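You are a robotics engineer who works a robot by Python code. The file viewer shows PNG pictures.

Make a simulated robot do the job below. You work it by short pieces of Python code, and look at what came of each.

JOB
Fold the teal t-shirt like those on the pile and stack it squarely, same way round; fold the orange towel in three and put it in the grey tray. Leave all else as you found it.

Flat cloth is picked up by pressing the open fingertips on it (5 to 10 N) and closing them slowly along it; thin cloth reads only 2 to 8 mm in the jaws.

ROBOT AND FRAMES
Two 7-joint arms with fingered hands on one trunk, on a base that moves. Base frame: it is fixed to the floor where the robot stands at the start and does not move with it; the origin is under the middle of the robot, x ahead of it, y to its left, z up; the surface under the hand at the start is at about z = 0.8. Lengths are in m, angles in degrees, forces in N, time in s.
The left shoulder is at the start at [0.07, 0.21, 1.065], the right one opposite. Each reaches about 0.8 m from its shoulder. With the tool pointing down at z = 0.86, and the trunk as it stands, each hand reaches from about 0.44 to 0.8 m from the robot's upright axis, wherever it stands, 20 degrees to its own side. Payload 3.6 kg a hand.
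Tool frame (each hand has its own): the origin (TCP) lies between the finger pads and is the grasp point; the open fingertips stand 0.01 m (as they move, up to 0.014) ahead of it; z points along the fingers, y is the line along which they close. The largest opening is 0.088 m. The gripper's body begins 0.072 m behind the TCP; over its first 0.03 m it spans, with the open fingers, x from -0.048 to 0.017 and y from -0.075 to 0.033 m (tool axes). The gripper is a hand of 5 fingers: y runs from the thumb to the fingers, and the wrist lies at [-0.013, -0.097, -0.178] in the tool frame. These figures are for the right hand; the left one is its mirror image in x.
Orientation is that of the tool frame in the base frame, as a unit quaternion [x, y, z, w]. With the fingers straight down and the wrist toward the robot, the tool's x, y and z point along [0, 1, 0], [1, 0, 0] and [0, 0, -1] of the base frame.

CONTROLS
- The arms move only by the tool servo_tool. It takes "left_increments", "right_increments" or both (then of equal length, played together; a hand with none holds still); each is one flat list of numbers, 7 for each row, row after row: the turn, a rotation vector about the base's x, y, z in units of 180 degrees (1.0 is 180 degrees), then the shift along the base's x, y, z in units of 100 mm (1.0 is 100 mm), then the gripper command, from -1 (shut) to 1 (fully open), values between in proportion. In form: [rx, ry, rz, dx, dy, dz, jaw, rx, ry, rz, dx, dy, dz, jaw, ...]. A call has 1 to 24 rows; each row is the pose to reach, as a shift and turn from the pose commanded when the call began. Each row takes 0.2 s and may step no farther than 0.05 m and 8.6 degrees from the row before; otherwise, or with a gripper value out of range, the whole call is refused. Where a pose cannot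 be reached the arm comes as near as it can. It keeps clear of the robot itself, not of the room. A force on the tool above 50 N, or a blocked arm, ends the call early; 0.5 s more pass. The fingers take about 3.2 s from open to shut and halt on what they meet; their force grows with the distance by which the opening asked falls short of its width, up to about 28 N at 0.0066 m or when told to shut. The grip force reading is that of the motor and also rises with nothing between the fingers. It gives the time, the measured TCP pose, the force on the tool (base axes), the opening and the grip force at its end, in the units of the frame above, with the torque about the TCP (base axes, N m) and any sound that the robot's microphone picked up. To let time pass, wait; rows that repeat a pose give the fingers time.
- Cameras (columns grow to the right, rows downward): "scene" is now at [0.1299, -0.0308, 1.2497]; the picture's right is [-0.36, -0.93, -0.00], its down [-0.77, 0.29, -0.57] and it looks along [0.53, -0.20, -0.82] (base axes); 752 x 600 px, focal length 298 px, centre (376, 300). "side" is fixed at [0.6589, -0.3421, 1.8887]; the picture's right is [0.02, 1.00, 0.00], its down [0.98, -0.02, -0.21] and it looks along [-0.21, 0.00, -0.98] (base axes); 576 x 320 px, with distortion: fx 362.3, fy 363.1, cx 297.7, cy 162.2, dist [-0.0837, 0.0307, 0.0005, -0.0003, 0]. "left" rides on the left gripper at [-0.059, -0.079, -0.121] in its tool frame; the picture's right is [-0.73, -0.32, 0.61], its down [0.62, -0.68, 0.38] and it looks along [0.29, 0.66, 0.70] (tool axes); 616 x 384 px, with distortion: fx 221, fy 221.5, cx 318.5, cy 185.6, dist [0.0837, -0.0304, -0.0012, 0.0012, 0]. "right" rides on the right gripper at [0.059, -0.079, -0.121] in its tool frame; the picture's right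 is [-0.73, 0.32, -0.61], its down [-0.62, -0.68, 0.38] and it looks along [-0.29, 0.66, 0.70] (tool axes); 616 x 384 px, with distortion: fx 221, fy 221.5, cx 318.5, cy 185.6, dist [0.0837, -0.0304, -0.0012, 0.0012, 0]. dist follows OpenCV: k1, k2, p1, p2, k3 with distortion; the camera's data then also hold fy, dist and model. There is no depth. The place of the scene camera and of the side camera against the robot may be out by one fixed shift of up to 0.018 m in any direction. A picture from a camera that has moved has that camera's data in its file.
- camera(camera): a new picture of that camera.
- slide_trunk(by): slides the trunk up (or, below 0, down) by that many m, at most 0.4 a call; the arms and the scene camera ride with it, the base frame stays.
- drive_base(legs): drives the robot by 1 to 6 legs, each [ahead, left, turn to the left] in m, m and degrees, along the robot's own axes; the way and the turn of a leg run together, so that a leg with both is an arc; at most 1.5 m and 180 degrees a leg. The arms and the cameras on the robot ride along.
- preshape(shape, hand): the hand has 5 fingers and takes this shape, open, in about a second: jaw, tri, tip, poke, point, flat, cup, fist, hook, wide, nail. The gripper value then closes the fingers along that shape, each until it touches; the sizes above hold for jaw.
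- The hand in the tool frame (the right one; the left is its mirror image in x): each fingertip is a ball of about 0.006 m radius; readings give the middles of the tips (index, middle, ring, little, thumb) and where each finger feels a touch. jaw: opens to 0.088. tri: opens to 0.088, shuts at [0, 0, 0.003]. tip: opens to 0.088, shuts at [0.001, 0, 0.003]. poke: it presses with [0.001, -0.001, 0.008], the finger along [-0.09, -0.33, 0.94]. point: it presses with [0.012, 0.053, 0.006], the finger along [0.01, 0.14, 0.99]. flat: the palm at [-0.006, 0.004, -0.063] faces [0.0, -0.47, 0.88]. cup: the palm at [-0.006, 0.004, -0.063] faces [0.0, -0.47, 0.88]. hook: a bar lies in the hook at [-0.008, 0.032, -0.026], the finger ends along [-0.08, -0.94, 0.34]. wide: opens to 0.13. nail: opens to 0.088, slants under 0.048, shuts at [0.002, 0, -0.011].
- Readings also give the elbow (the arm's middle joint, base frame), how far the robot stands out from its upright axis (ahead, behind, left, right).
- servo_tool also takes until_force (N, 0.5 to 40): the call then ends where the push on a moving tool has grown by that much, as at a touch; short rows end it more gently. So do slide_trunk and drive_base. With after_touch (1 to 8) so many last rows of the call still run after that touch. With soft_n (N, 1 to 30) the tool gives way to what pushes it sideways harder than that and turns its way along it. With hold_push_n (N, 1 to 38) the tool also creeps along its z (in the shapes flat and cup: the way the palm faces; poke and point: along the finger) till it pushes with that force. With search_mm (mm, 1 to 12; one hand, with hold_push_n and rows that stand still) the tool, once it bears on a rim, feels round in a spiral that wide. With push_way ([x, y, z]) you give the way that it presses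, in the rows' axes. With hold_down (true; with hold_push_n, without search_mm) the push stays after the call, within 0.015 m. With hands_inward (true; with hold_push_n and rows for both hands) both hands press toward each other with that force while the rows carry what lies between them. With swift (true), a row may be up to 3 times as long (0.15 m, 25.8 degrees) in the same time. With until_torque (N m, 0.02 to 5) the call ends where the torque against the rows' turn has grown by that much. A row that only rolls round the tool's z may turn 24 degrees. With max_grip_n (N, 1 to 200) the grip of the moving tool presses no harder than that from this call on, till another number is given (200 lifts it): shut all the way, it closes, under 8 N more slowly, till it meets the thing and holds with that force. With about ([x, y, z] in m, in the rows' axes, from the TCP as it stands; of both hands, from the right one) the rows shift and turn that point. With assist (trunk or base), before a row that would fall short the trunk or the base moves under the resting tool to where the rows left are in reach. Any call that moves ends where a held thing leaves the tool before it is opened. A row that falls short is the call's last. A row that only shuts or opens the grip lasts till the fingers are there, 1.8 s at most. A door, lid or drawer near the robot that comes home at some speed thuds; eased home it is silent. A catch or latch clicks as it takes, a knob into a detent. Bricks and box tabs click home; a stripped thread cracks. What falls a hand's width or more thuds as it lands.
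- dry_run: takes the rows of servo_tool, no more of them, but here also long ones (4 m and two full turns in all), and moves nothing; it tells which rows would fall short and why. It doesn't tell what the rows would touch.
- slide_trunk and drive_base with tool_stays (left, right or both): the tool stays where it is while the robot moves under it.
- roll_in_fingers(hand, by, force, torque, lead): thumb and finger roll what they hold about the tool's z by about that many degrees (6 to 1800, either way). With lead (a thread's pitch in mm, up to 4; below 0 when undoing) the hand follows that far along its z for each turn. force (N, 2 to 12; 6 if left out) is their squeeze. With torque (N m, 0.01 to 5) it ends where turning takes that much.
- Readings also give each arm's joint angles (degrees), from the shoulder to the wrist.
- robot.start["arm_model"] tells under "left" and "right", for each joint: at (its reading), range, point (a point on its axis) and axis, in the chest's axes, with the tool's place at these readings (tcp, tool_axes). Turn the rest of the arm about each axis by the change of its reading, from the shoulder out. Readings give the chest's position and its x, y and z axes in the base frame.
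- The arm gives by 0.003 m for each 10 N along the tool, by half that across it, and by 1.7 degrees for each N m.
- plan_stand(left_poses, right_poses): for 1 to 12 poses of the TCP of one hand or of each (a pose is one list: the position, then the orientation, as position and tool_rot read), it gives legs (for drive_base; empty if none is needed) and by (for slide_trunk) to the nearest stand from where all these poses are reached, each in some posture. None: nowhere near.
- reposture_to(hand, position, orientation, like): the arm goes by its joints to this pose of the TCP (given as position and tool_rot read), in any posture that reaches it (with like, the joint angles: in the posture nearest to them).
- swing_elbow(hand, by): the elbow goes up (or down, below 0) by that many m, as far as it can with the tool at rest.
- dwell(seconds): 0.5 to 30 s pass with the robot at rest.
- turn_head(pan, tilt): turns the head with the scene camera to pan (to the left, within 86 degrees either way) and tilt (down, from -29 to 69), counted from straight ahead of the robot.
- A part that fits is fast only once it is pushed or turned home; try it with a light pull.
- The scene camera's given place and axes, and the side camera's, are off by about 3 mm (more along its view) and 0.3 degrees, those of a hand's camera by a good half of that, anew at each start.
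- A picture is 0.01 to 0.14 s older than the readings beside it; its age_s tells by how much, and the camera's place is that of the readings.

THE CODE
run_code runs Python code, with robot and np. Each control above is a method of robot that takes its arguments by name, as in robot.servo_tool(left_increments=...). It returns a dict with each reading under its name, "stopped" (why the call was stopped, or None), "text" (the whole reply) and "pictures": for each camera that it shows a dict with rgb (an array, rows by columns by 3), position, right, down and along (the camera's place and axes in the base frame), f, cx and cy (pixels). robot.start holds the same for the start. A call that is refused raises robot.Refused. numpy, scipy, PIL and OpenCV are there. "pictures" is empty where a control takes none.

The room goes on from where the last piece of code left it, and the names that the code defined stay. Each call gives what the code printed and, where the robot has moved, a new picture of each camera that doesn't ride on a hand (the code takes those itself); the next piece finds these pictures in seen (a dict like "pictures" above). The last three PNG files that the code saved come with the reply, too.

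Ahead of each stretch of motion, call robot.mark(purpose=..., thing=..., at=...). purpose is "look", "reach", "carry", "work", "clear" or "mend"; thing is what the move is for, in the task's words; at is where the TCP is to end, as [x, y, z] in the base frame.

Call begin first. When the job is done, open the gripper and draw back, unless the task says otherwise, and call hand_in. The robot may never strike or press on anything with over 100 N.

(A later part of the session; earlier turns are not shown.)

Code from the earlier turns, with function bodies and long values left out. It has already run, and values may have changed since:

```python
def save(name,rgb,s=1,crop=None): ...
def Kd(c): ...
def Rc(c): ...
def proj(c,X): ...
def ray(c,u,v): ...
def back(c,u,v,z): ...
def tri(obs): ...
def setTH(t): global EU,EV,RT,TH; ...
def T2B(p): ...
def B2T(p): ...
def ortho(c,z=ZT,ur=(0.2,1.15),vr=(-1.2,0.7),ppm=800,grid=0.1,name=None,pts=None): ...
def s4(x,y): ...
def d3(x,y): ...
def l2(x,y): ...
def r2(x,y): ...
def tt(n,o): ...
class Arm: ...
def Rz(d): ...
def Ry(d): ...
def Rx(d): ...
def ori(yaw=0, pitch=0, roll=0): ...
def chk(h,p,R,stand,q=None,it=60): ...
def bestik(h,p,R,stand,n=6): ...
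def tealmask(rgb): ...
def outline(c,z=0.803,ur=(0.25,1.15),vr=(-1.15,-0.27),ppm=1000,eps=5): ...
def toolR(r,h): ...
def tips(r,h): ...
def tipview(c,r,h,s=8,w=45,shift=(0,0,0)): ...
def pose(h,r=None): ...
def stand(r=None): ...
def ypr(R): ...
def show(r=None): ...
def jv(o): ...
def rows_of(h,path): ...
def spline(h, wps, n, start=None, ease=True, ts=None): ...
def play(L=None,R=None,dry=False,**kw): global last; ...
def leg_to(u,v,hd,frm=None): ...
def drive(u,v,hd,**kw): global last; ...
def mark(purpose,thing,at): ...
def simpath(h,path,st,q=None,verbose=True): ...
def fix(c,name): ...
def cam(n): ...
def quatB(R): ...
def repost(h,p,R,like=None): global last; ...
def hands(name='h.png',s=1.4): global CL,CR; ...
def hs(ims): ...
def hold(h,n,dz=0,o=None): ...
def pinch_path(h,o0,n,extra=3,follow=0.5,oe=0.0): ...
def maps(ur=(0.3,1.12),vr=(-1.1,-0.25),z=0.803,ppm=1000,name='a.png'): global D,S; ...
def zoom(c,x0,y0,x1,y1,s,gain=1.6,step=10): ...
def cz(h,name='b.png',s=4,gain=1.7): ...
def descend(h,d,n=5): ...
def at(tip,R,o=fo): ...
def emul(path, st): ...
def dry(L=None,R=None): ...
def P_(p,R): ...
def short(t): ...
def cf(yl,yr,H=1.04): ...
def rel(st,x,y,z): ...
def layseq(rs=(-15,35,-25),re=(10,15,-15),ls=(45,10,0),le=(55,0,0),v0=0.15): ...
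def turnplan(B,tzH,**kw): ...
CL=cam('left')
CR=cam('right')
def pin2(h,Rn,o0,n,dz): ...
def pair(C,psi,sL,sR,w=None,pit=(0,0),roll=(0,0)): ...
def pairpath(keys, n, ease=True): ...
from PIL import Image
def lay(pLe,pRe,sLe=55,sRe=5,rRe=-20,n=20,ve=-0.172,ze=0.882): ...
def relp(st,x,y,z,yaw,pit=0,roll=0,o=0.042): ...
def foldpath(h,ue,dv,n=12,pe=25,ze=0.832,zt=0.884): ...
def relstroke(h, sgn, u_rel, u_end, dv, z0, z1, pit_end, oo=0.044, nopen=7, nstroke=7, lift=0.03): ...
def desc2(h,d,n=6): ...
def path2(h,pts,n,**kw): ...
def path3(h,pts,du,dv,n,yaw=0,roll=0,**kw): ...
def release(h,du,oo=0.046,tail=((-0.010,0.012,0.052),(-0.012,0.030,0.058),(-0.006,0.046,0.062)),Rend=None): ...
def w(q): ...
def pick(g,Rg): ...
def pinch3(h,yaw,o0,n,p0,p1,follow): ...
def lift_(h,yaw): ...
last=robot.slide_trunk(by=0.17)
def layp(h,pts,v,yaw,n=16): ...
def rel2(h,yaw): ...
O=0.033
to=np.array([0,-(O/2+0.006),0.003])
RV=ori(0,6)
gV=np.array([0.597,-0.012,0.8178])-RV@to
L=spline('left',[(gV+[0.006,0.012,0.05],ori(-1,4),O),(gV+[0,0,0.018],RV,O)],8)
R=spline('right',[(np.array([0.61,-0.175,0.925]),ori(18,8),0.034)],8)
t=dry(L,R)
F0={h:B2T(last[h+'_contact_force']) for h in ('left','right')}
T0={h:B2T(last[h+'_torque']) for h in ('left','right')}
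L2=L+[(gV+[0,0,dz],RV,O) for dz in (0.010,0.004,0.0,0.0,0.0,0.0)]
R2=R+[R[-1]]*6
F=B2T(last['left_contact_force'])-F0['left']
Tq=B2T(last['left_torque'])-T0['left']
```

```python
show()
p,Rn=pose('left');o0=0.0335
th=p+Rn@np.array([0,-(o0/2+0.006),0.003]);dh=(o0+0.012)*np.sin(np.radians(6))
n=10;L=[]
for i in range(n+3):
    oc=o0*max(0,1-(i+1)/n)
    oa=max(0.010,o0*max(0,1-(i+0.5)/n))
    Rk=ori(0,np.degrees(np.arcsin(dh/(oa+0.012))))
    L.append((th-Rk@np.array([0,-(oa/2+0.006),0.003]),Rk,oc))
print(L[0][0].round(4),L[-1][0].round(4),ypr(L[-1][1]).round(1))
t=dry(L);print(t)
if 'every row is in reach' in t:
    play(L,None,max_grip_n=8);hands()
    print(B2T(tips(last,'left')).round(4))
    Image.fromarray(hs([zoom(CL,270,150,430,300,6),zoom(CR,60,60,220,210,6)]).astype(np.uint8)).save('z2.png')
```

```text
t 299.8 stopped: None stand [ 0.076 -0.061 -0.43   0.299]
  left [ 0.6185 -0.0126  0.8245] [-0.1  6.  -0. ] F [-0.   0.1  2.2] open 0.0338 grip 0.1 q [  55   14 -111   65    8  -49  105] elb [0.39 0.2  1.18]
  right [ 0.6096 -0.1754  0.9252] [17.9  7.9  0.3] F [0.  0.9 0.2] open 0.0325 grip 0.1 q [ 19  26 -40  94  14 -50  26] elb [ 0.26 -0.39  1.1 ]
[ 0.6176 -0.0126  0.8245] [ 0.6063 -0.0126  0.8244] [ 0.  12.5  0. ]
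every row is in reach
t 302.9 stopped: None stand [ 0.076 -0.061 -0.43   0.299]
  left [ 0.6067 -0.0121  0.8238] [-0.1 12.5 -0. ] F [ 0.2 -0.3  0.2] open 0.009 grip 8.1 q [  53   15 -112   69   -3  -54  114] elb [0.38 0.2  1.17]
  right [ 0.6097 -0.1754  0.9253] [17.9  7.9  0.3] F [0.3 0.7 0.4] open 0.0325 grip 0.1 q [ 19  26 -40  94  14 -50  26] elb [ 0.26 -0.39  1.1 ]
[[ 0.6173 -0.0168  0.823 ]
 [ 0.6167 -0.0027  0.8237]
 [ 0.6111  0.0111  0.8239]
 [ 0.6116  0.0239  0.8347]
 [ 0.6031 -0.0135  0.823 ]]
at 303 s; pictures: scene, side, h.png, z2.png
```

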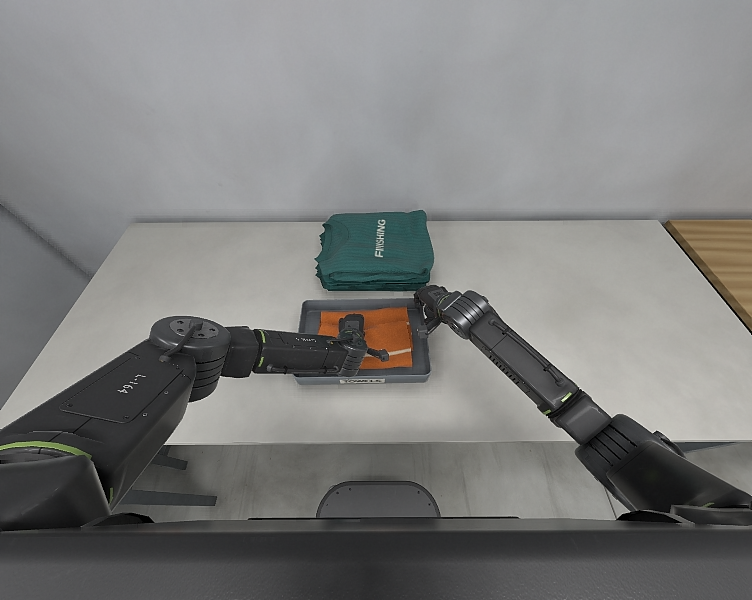

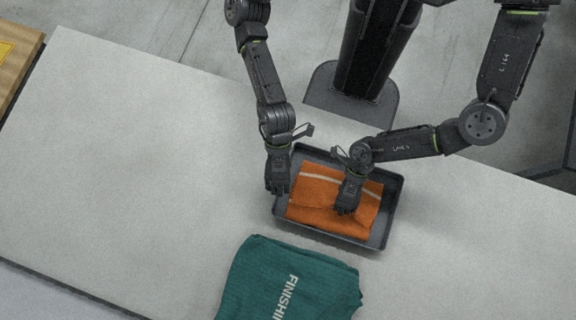

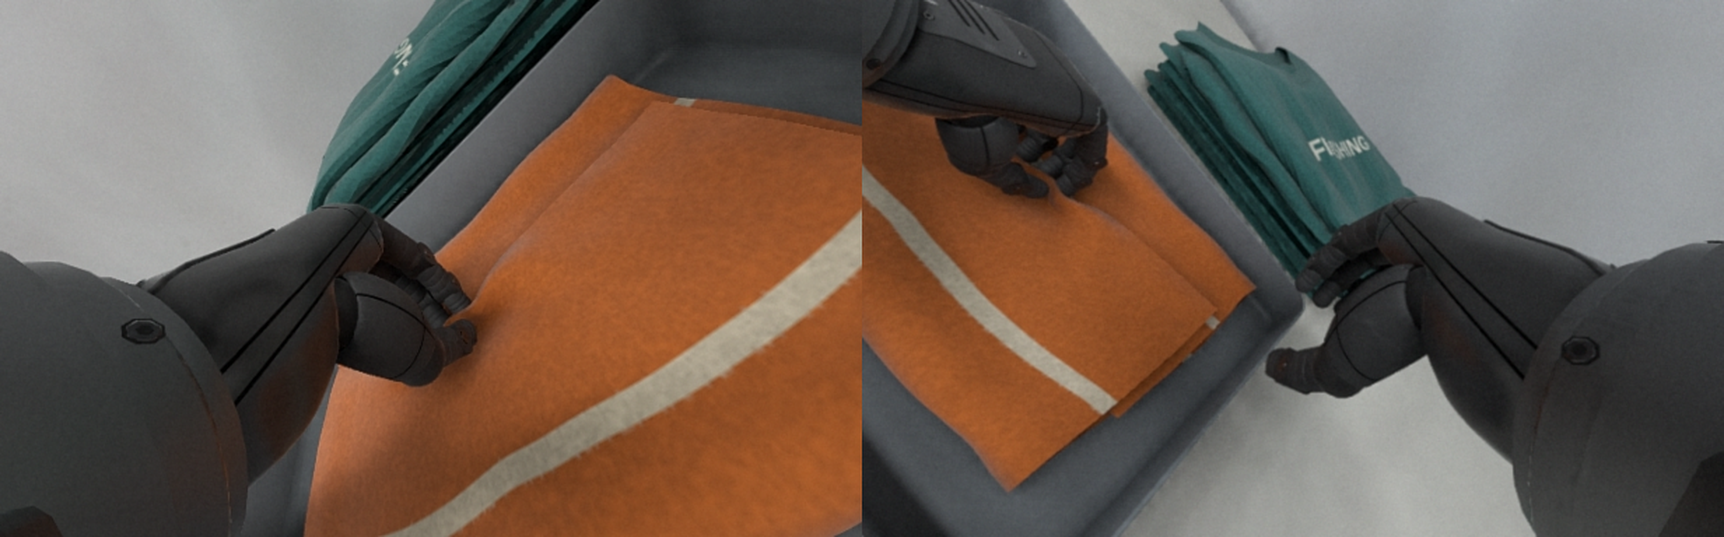

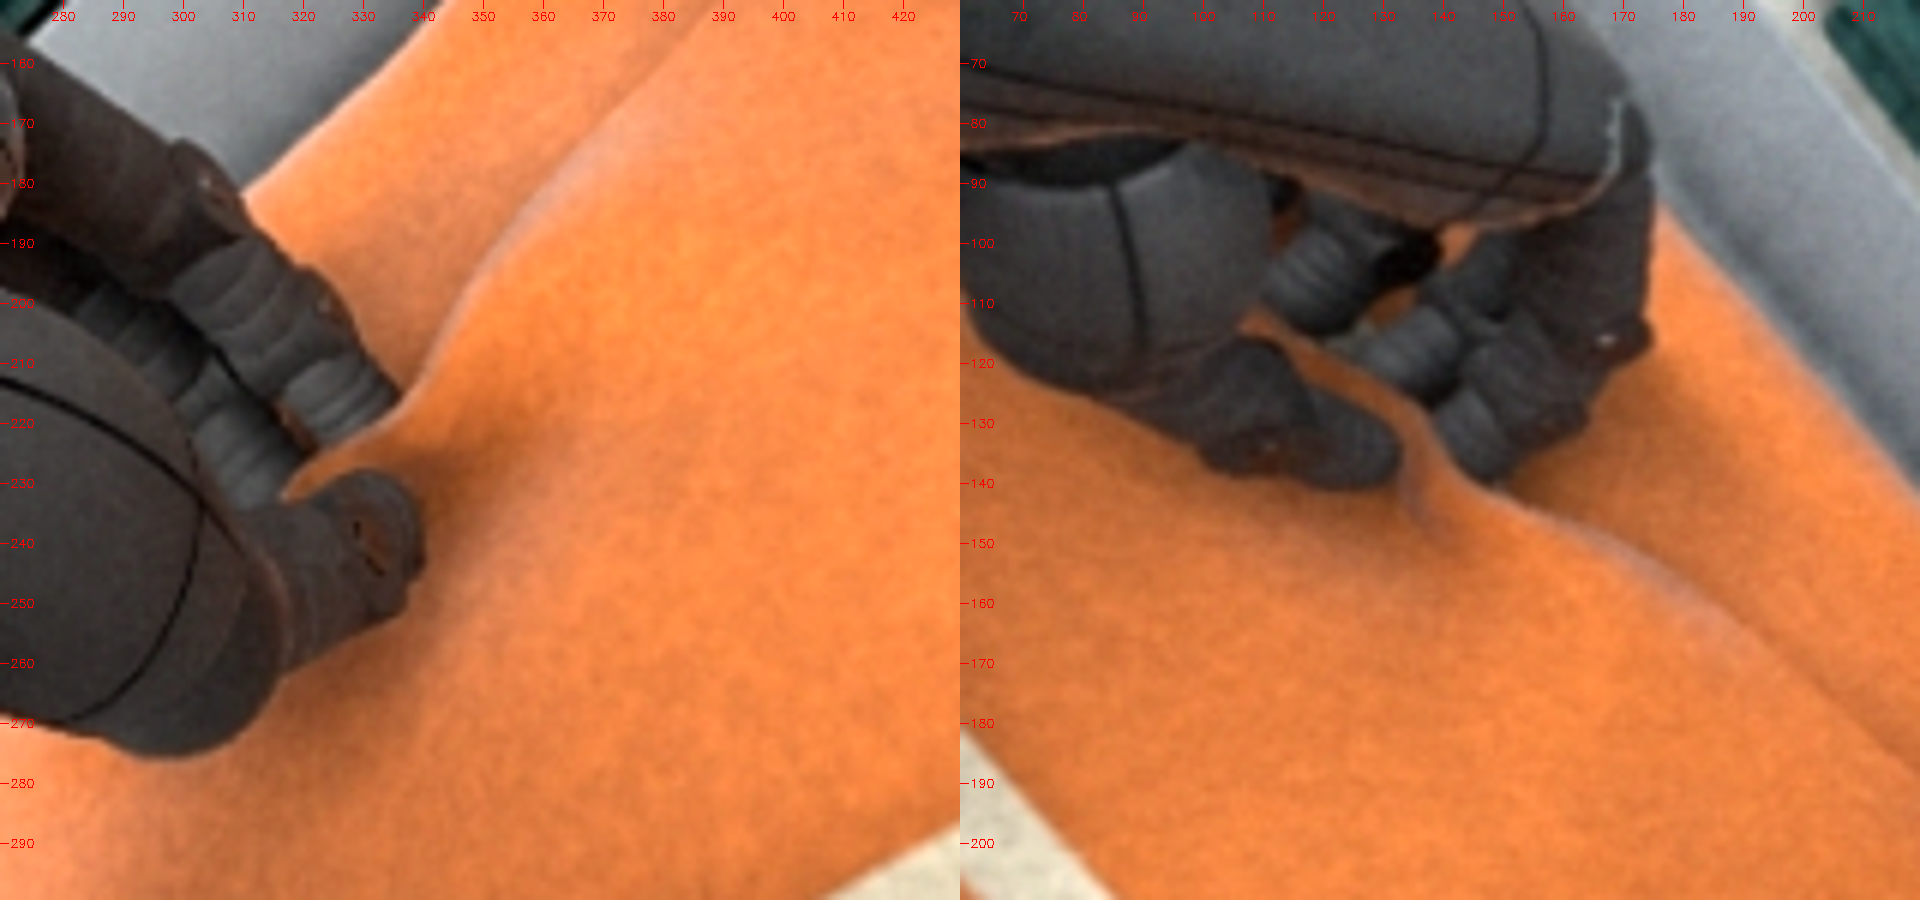

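```python
p,Rn=pose('left')
L=spline('left',[(p+[0.002,0,0.012],ori(0,10),0.0),(p+[0.010,0,0.026],ori(0,6),0.0)],4)
play(L,None);hands()
S=cam('scene');D=cam('side')
Image.fromarray(hs([zoom(CR,20,20,220,200,5),zoom(D,270,145,400,255,7)]).astype(np.uint8)).save('z2.png')
```

```text
t 304.3 stopped: None stand [ 0.076 -0.061 -0.43   0.299]
  left [ 0.6157 -0.0127  0.8499] [-0.2  6.   0.2] F [-0.5 -0.5 -0.6] open 0.0084 grip 8.0 q [  58   17 -110   73   10  -53  104] elb [0.4  0.21 1.19]
  right [ 0.6097 -0.1754  0.9252] [17.9  7.9  0.3] F [0.3 0.3 0.4] open 0.0325 grip 0.0 q [ 19  26 -40  94  14 -50  26] elb [ 0.26 -0.39  1.1 ]
at 304 s; pictures: scene, side, h.png, z2.png
```

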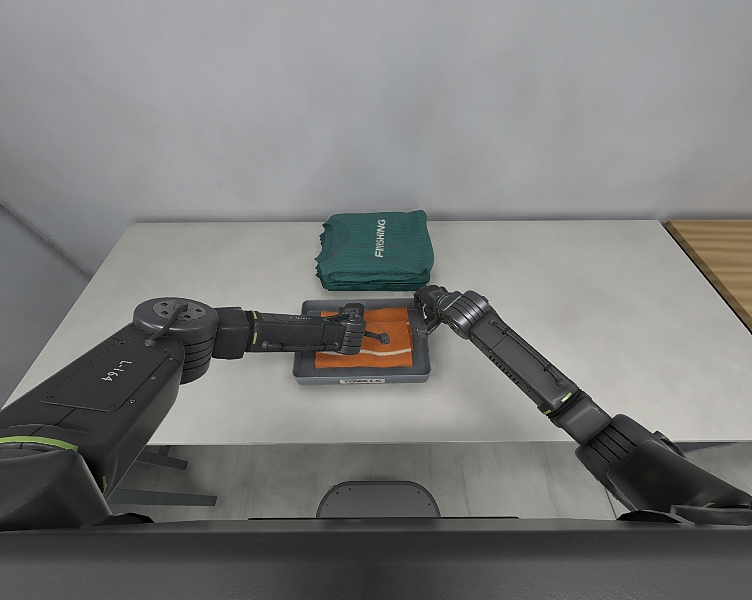

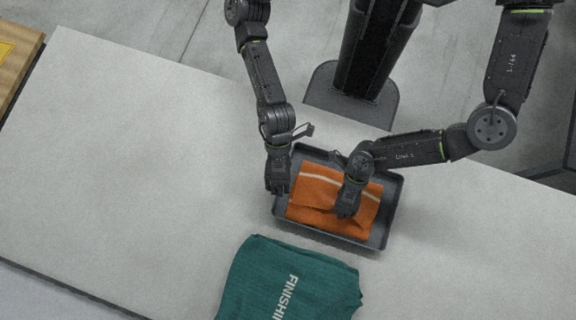

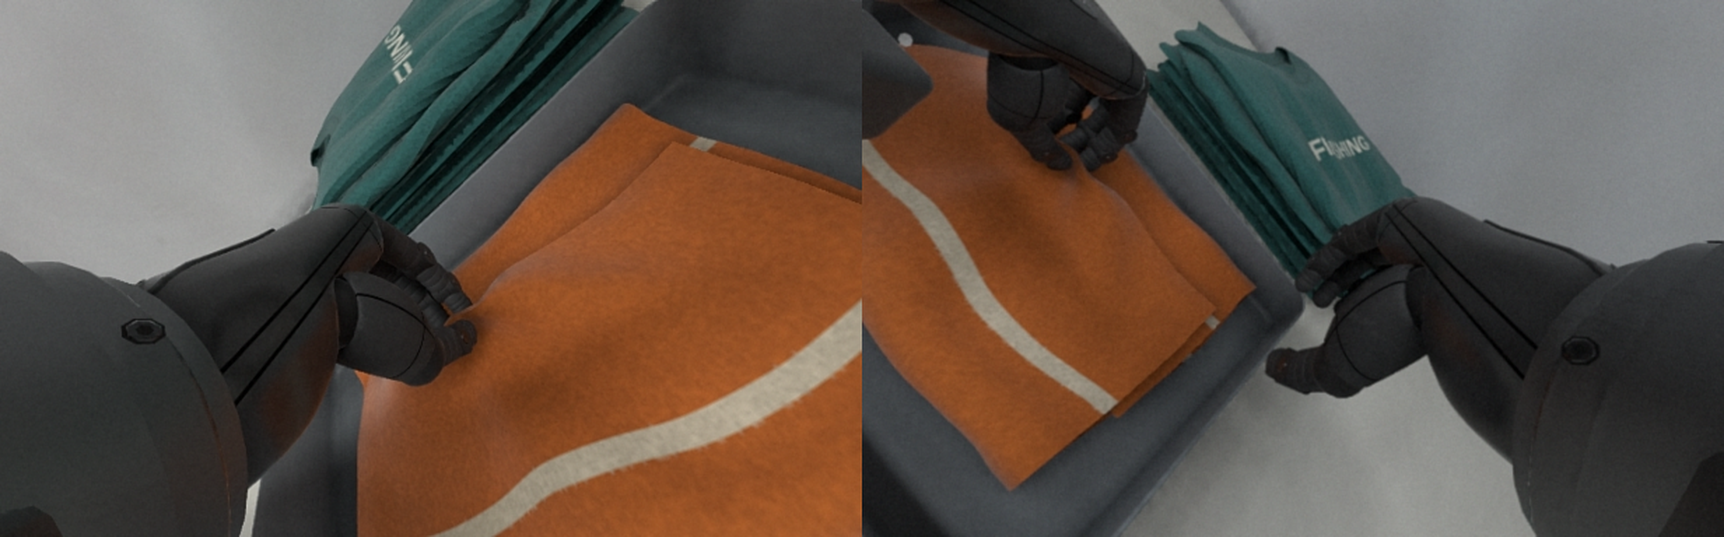

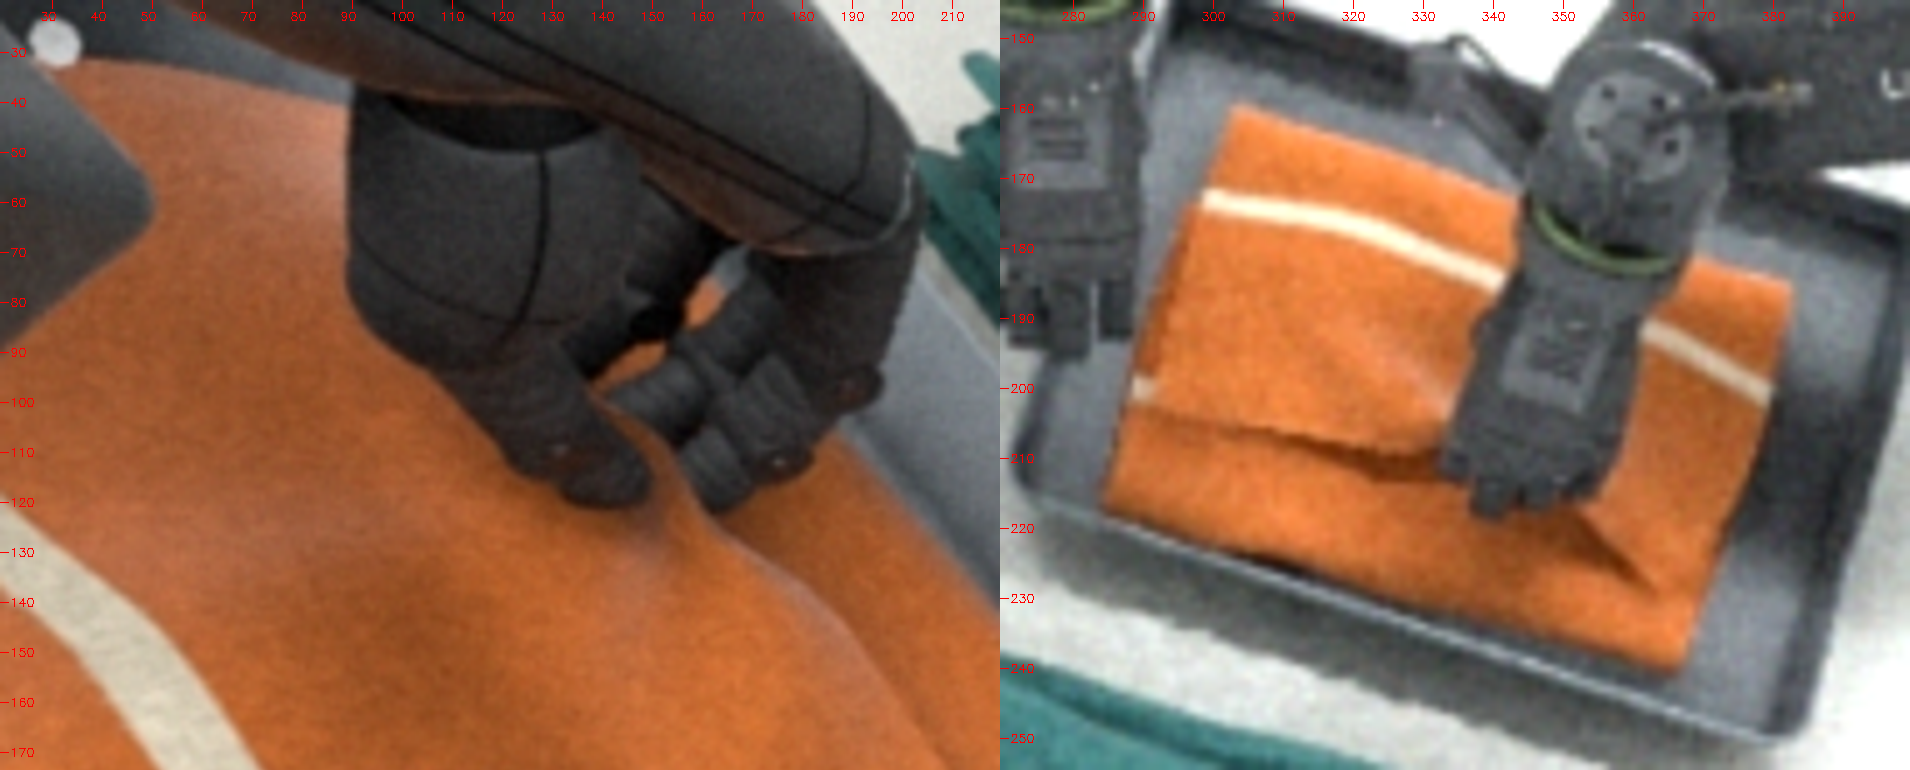

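```python
p,Rn=pose('left')
mark('mend','orange towel',[0.659,-0.015,0.846])
L=spline('left',[(np.array([0.632,-0.014,0.862]),ori(0,4),0.0),(np.array([0.650,-0.015,0.858]),ori(0,2),0.0),(np.array([0.659,-0.015,0.847]),ori(0,0),0.0)],8)
t=dry(L);print(t)
if 'every row is in reach' in t:
    play(L,None);hands()
    maps((0.43,0.73),(-0.22,0.18),0.818,2400)
```

```text
every row is in reach
t 306.4 stopped: None stand [ 0.076 -0.061 -0.43   0.299]
  left [ 0.66   -0.0151  0.847 ] [ 0.3  0.  -0.2] F [-0.3 -0.2  0.3] open 0.0083 grip 8.0 q [  60   10 -110   56   28  -42   90] elb [0.41 0.17 1.2 ]
  right [ 0.6097 -0.1755  0.9252] [17.9  7.9  0.3] F [0.6 0.7 0.1] open 0.0325 grip 0.1 q [ 19  26 -40  94  14 -50  26] elb [ 0.25 -0.39  1.1 ]
at 306 s; pictures: scene, side, h.png, a.png
```

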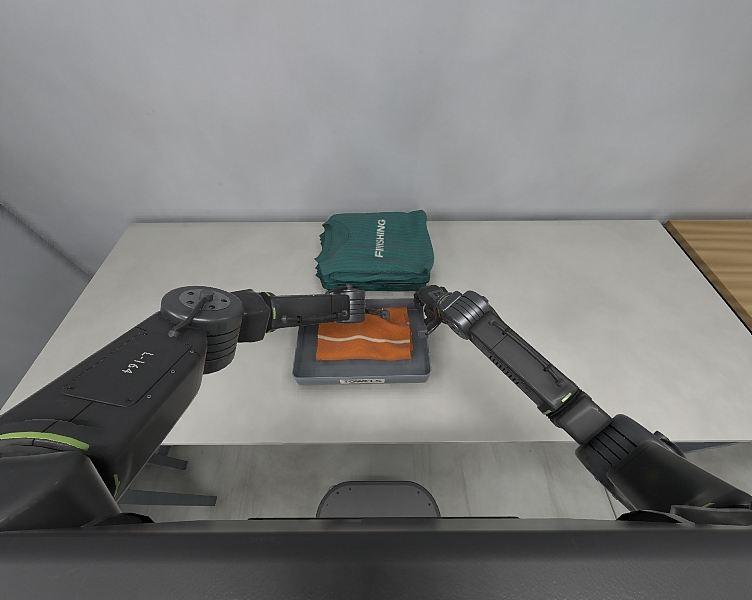

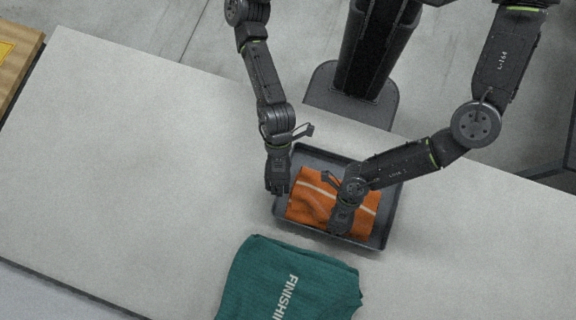

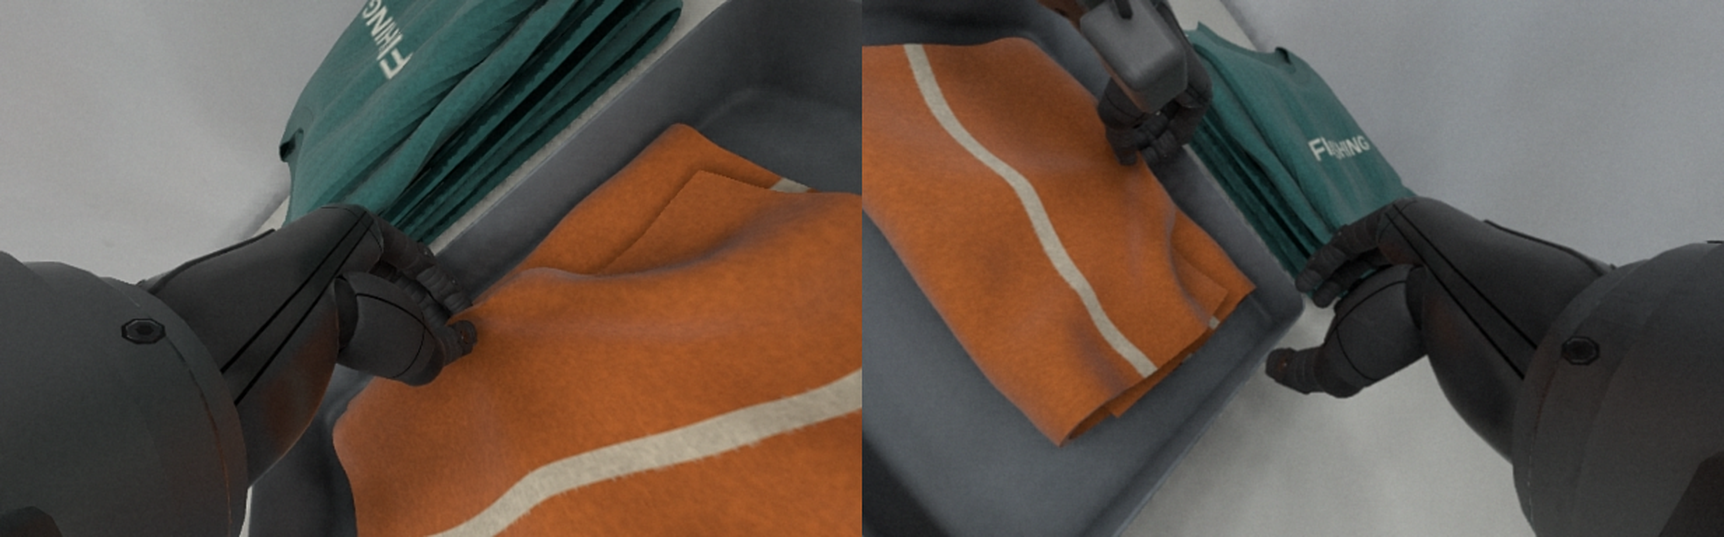

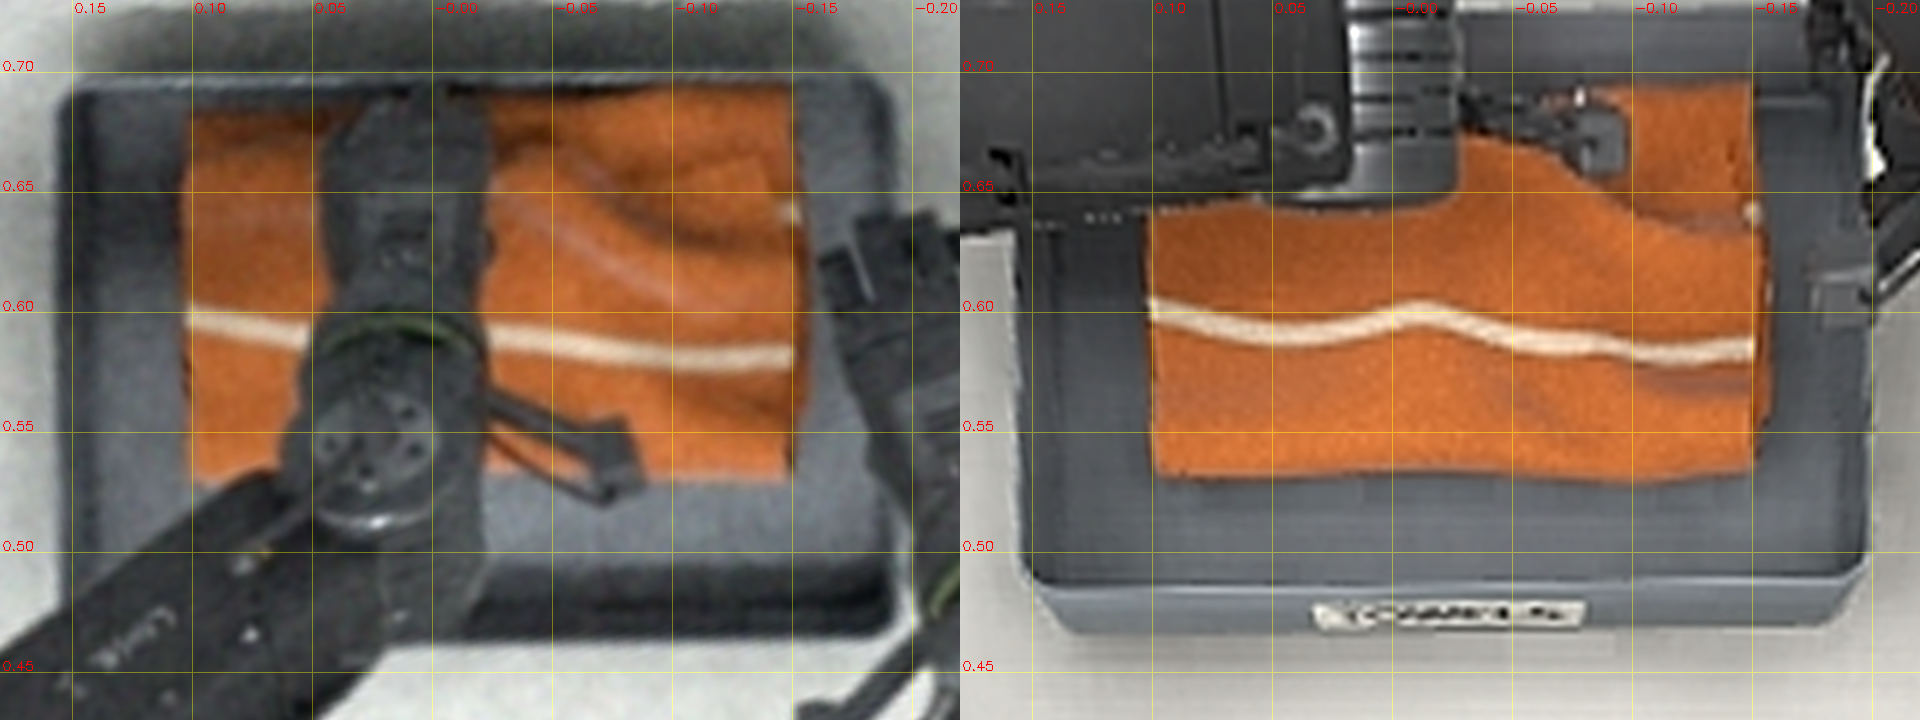

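```python
Image.fromarray(zoom(CR,0,10,320,340,5).astype(np.uint8)).save('z.png')
Image.fromarray(hs([zoom(D,270,145,400,255,7),zoom(S,300,295,430,380,8)]).astype(np.uint8)).save('z2.png')
tt('right corner',[(CL,698/1.4,171/1.4),(CR,(1227-862)/1.4,291/1.4)])
tt('far right fold corner',[(CL,680/1.4,124/1.4),(CR,(1255-862)/1.4,287/1.4)])
```

```text
right corner [ 0.6687 -0.1384  0.8178] [0.0028 0.0028]
far right fold corner [ 0.6937 -0.1509  0.8198] [0.003 0.003]
at 306 s; pictures: z.png, z2.png
```

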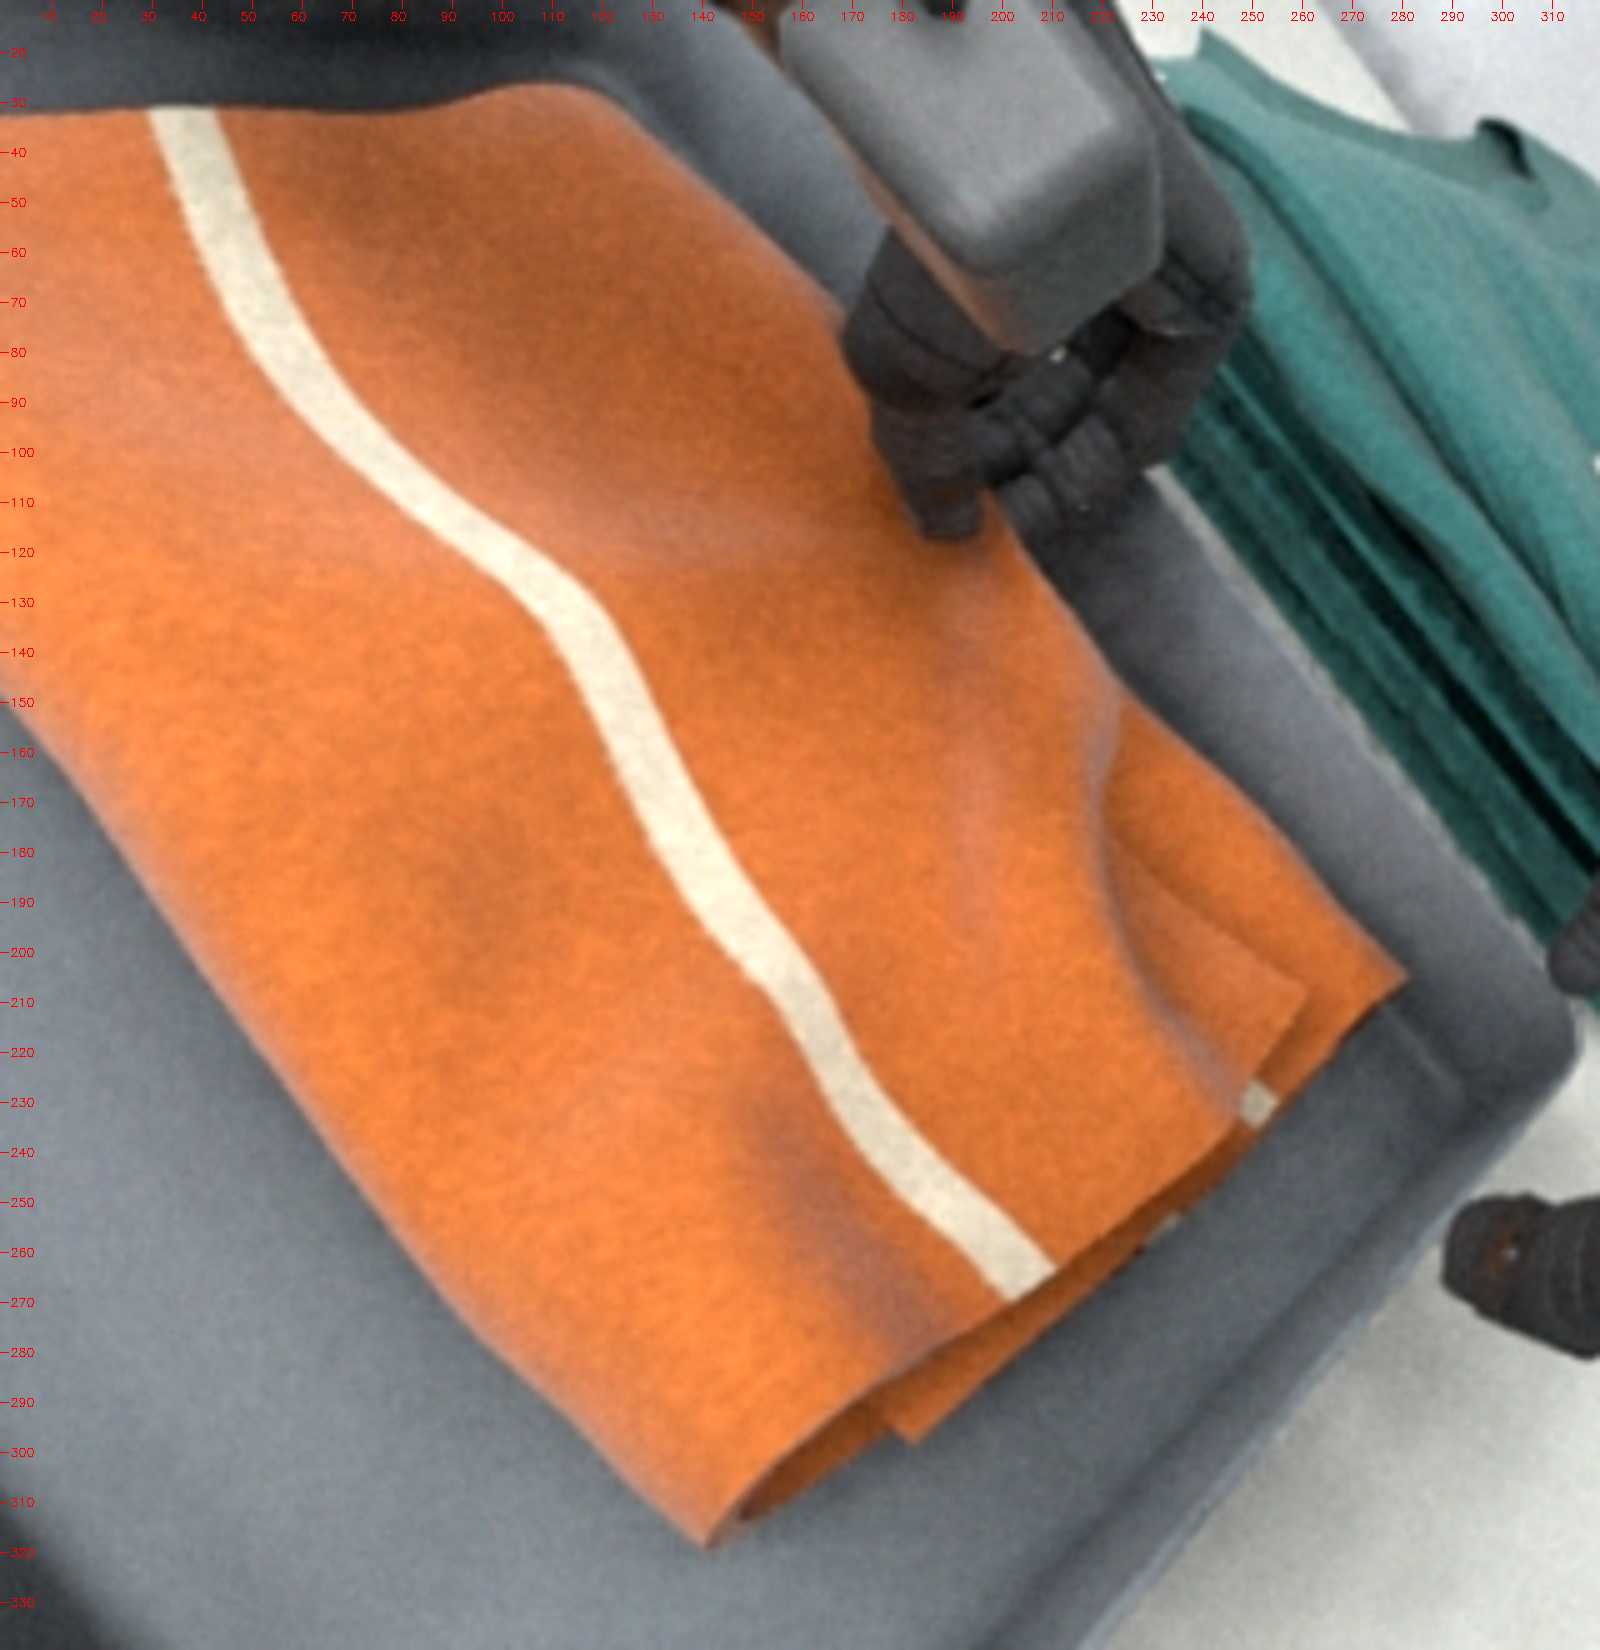

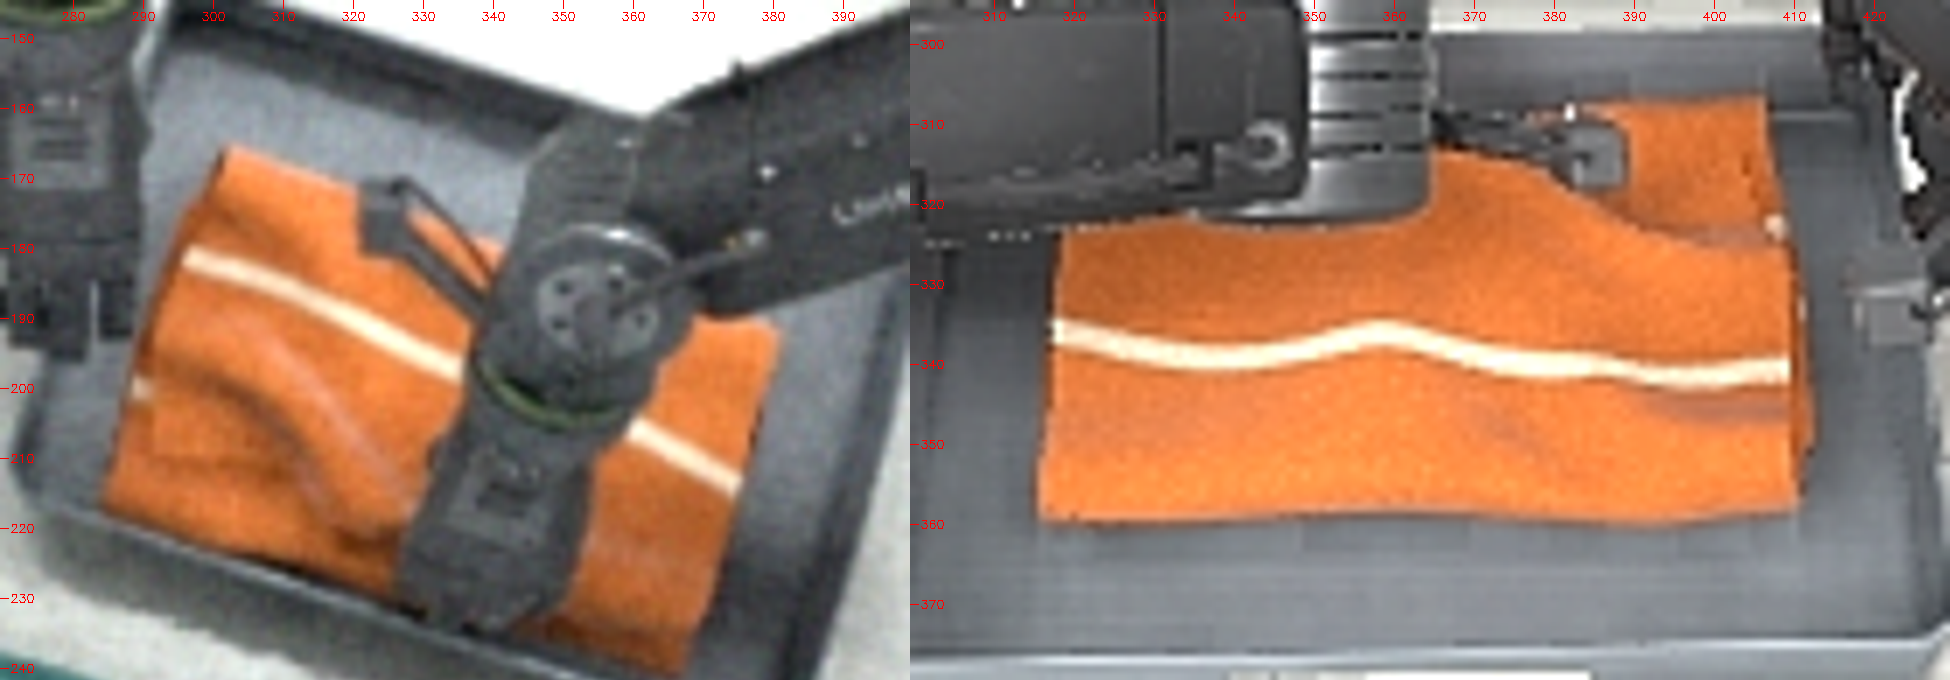

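```python
mark('clear','orange towel',[0.635,-0.005,0.915])
rows=[(0.657,0.842,0,0.0),(0.654,0.837,0,0.0),(0.653,0.835,0,0.012),(0.653,0.835,0,0.017),(0.653,0.836,0,0.022),(0.653,0.838,1,0.026),(0.653,0.843,2,0.028),(0.652,0.854,3,0.028),(0.649,0.872,4,0.030),(0.643,0.894,6,0.033),(0.635,0.915,8,0.036)]
L=[(np.array([u,-0.016+0.011*max(0,(z-0.85)/0.065),z]),ori(0,pt),o) for u,z,pt,o in rows]
t=dry(L);print(t)
if 'every row is in reach' in t:
    play(L,None);hands()
    maps((0.43,0.73),(-0.22,0.18),0.818,2400)
    Image.fromarray(zoom(CR,0,10,320,340,4).astype(np.uint8)).save('z.png')
```

```text
every row is in reach
t 309.7 stopped: None stand [ 0.076 -0.061 -0.43   0.299]
  left [ 0.6349 -0.0046  0.9144] [-0.   8.   0.1] F [-0.1 -0.4 -0.8] open 0.0357 grip 0.0 q [  66   22 -110   84   14  -58  102] elb [0.41 0.24 1.23]
  right [ 0.6099 -0.1755  0.9251] [17.9  7.9  0.3] F [0.3 0.7 0.1] open 0.0325 grip 0.1 q [ 19  26 -40  94  14 -50  26] elb [ 0.26 -0.39  1.1 ]
at 310 s; pictures: scene, side, h.png, a.png, z.png
```

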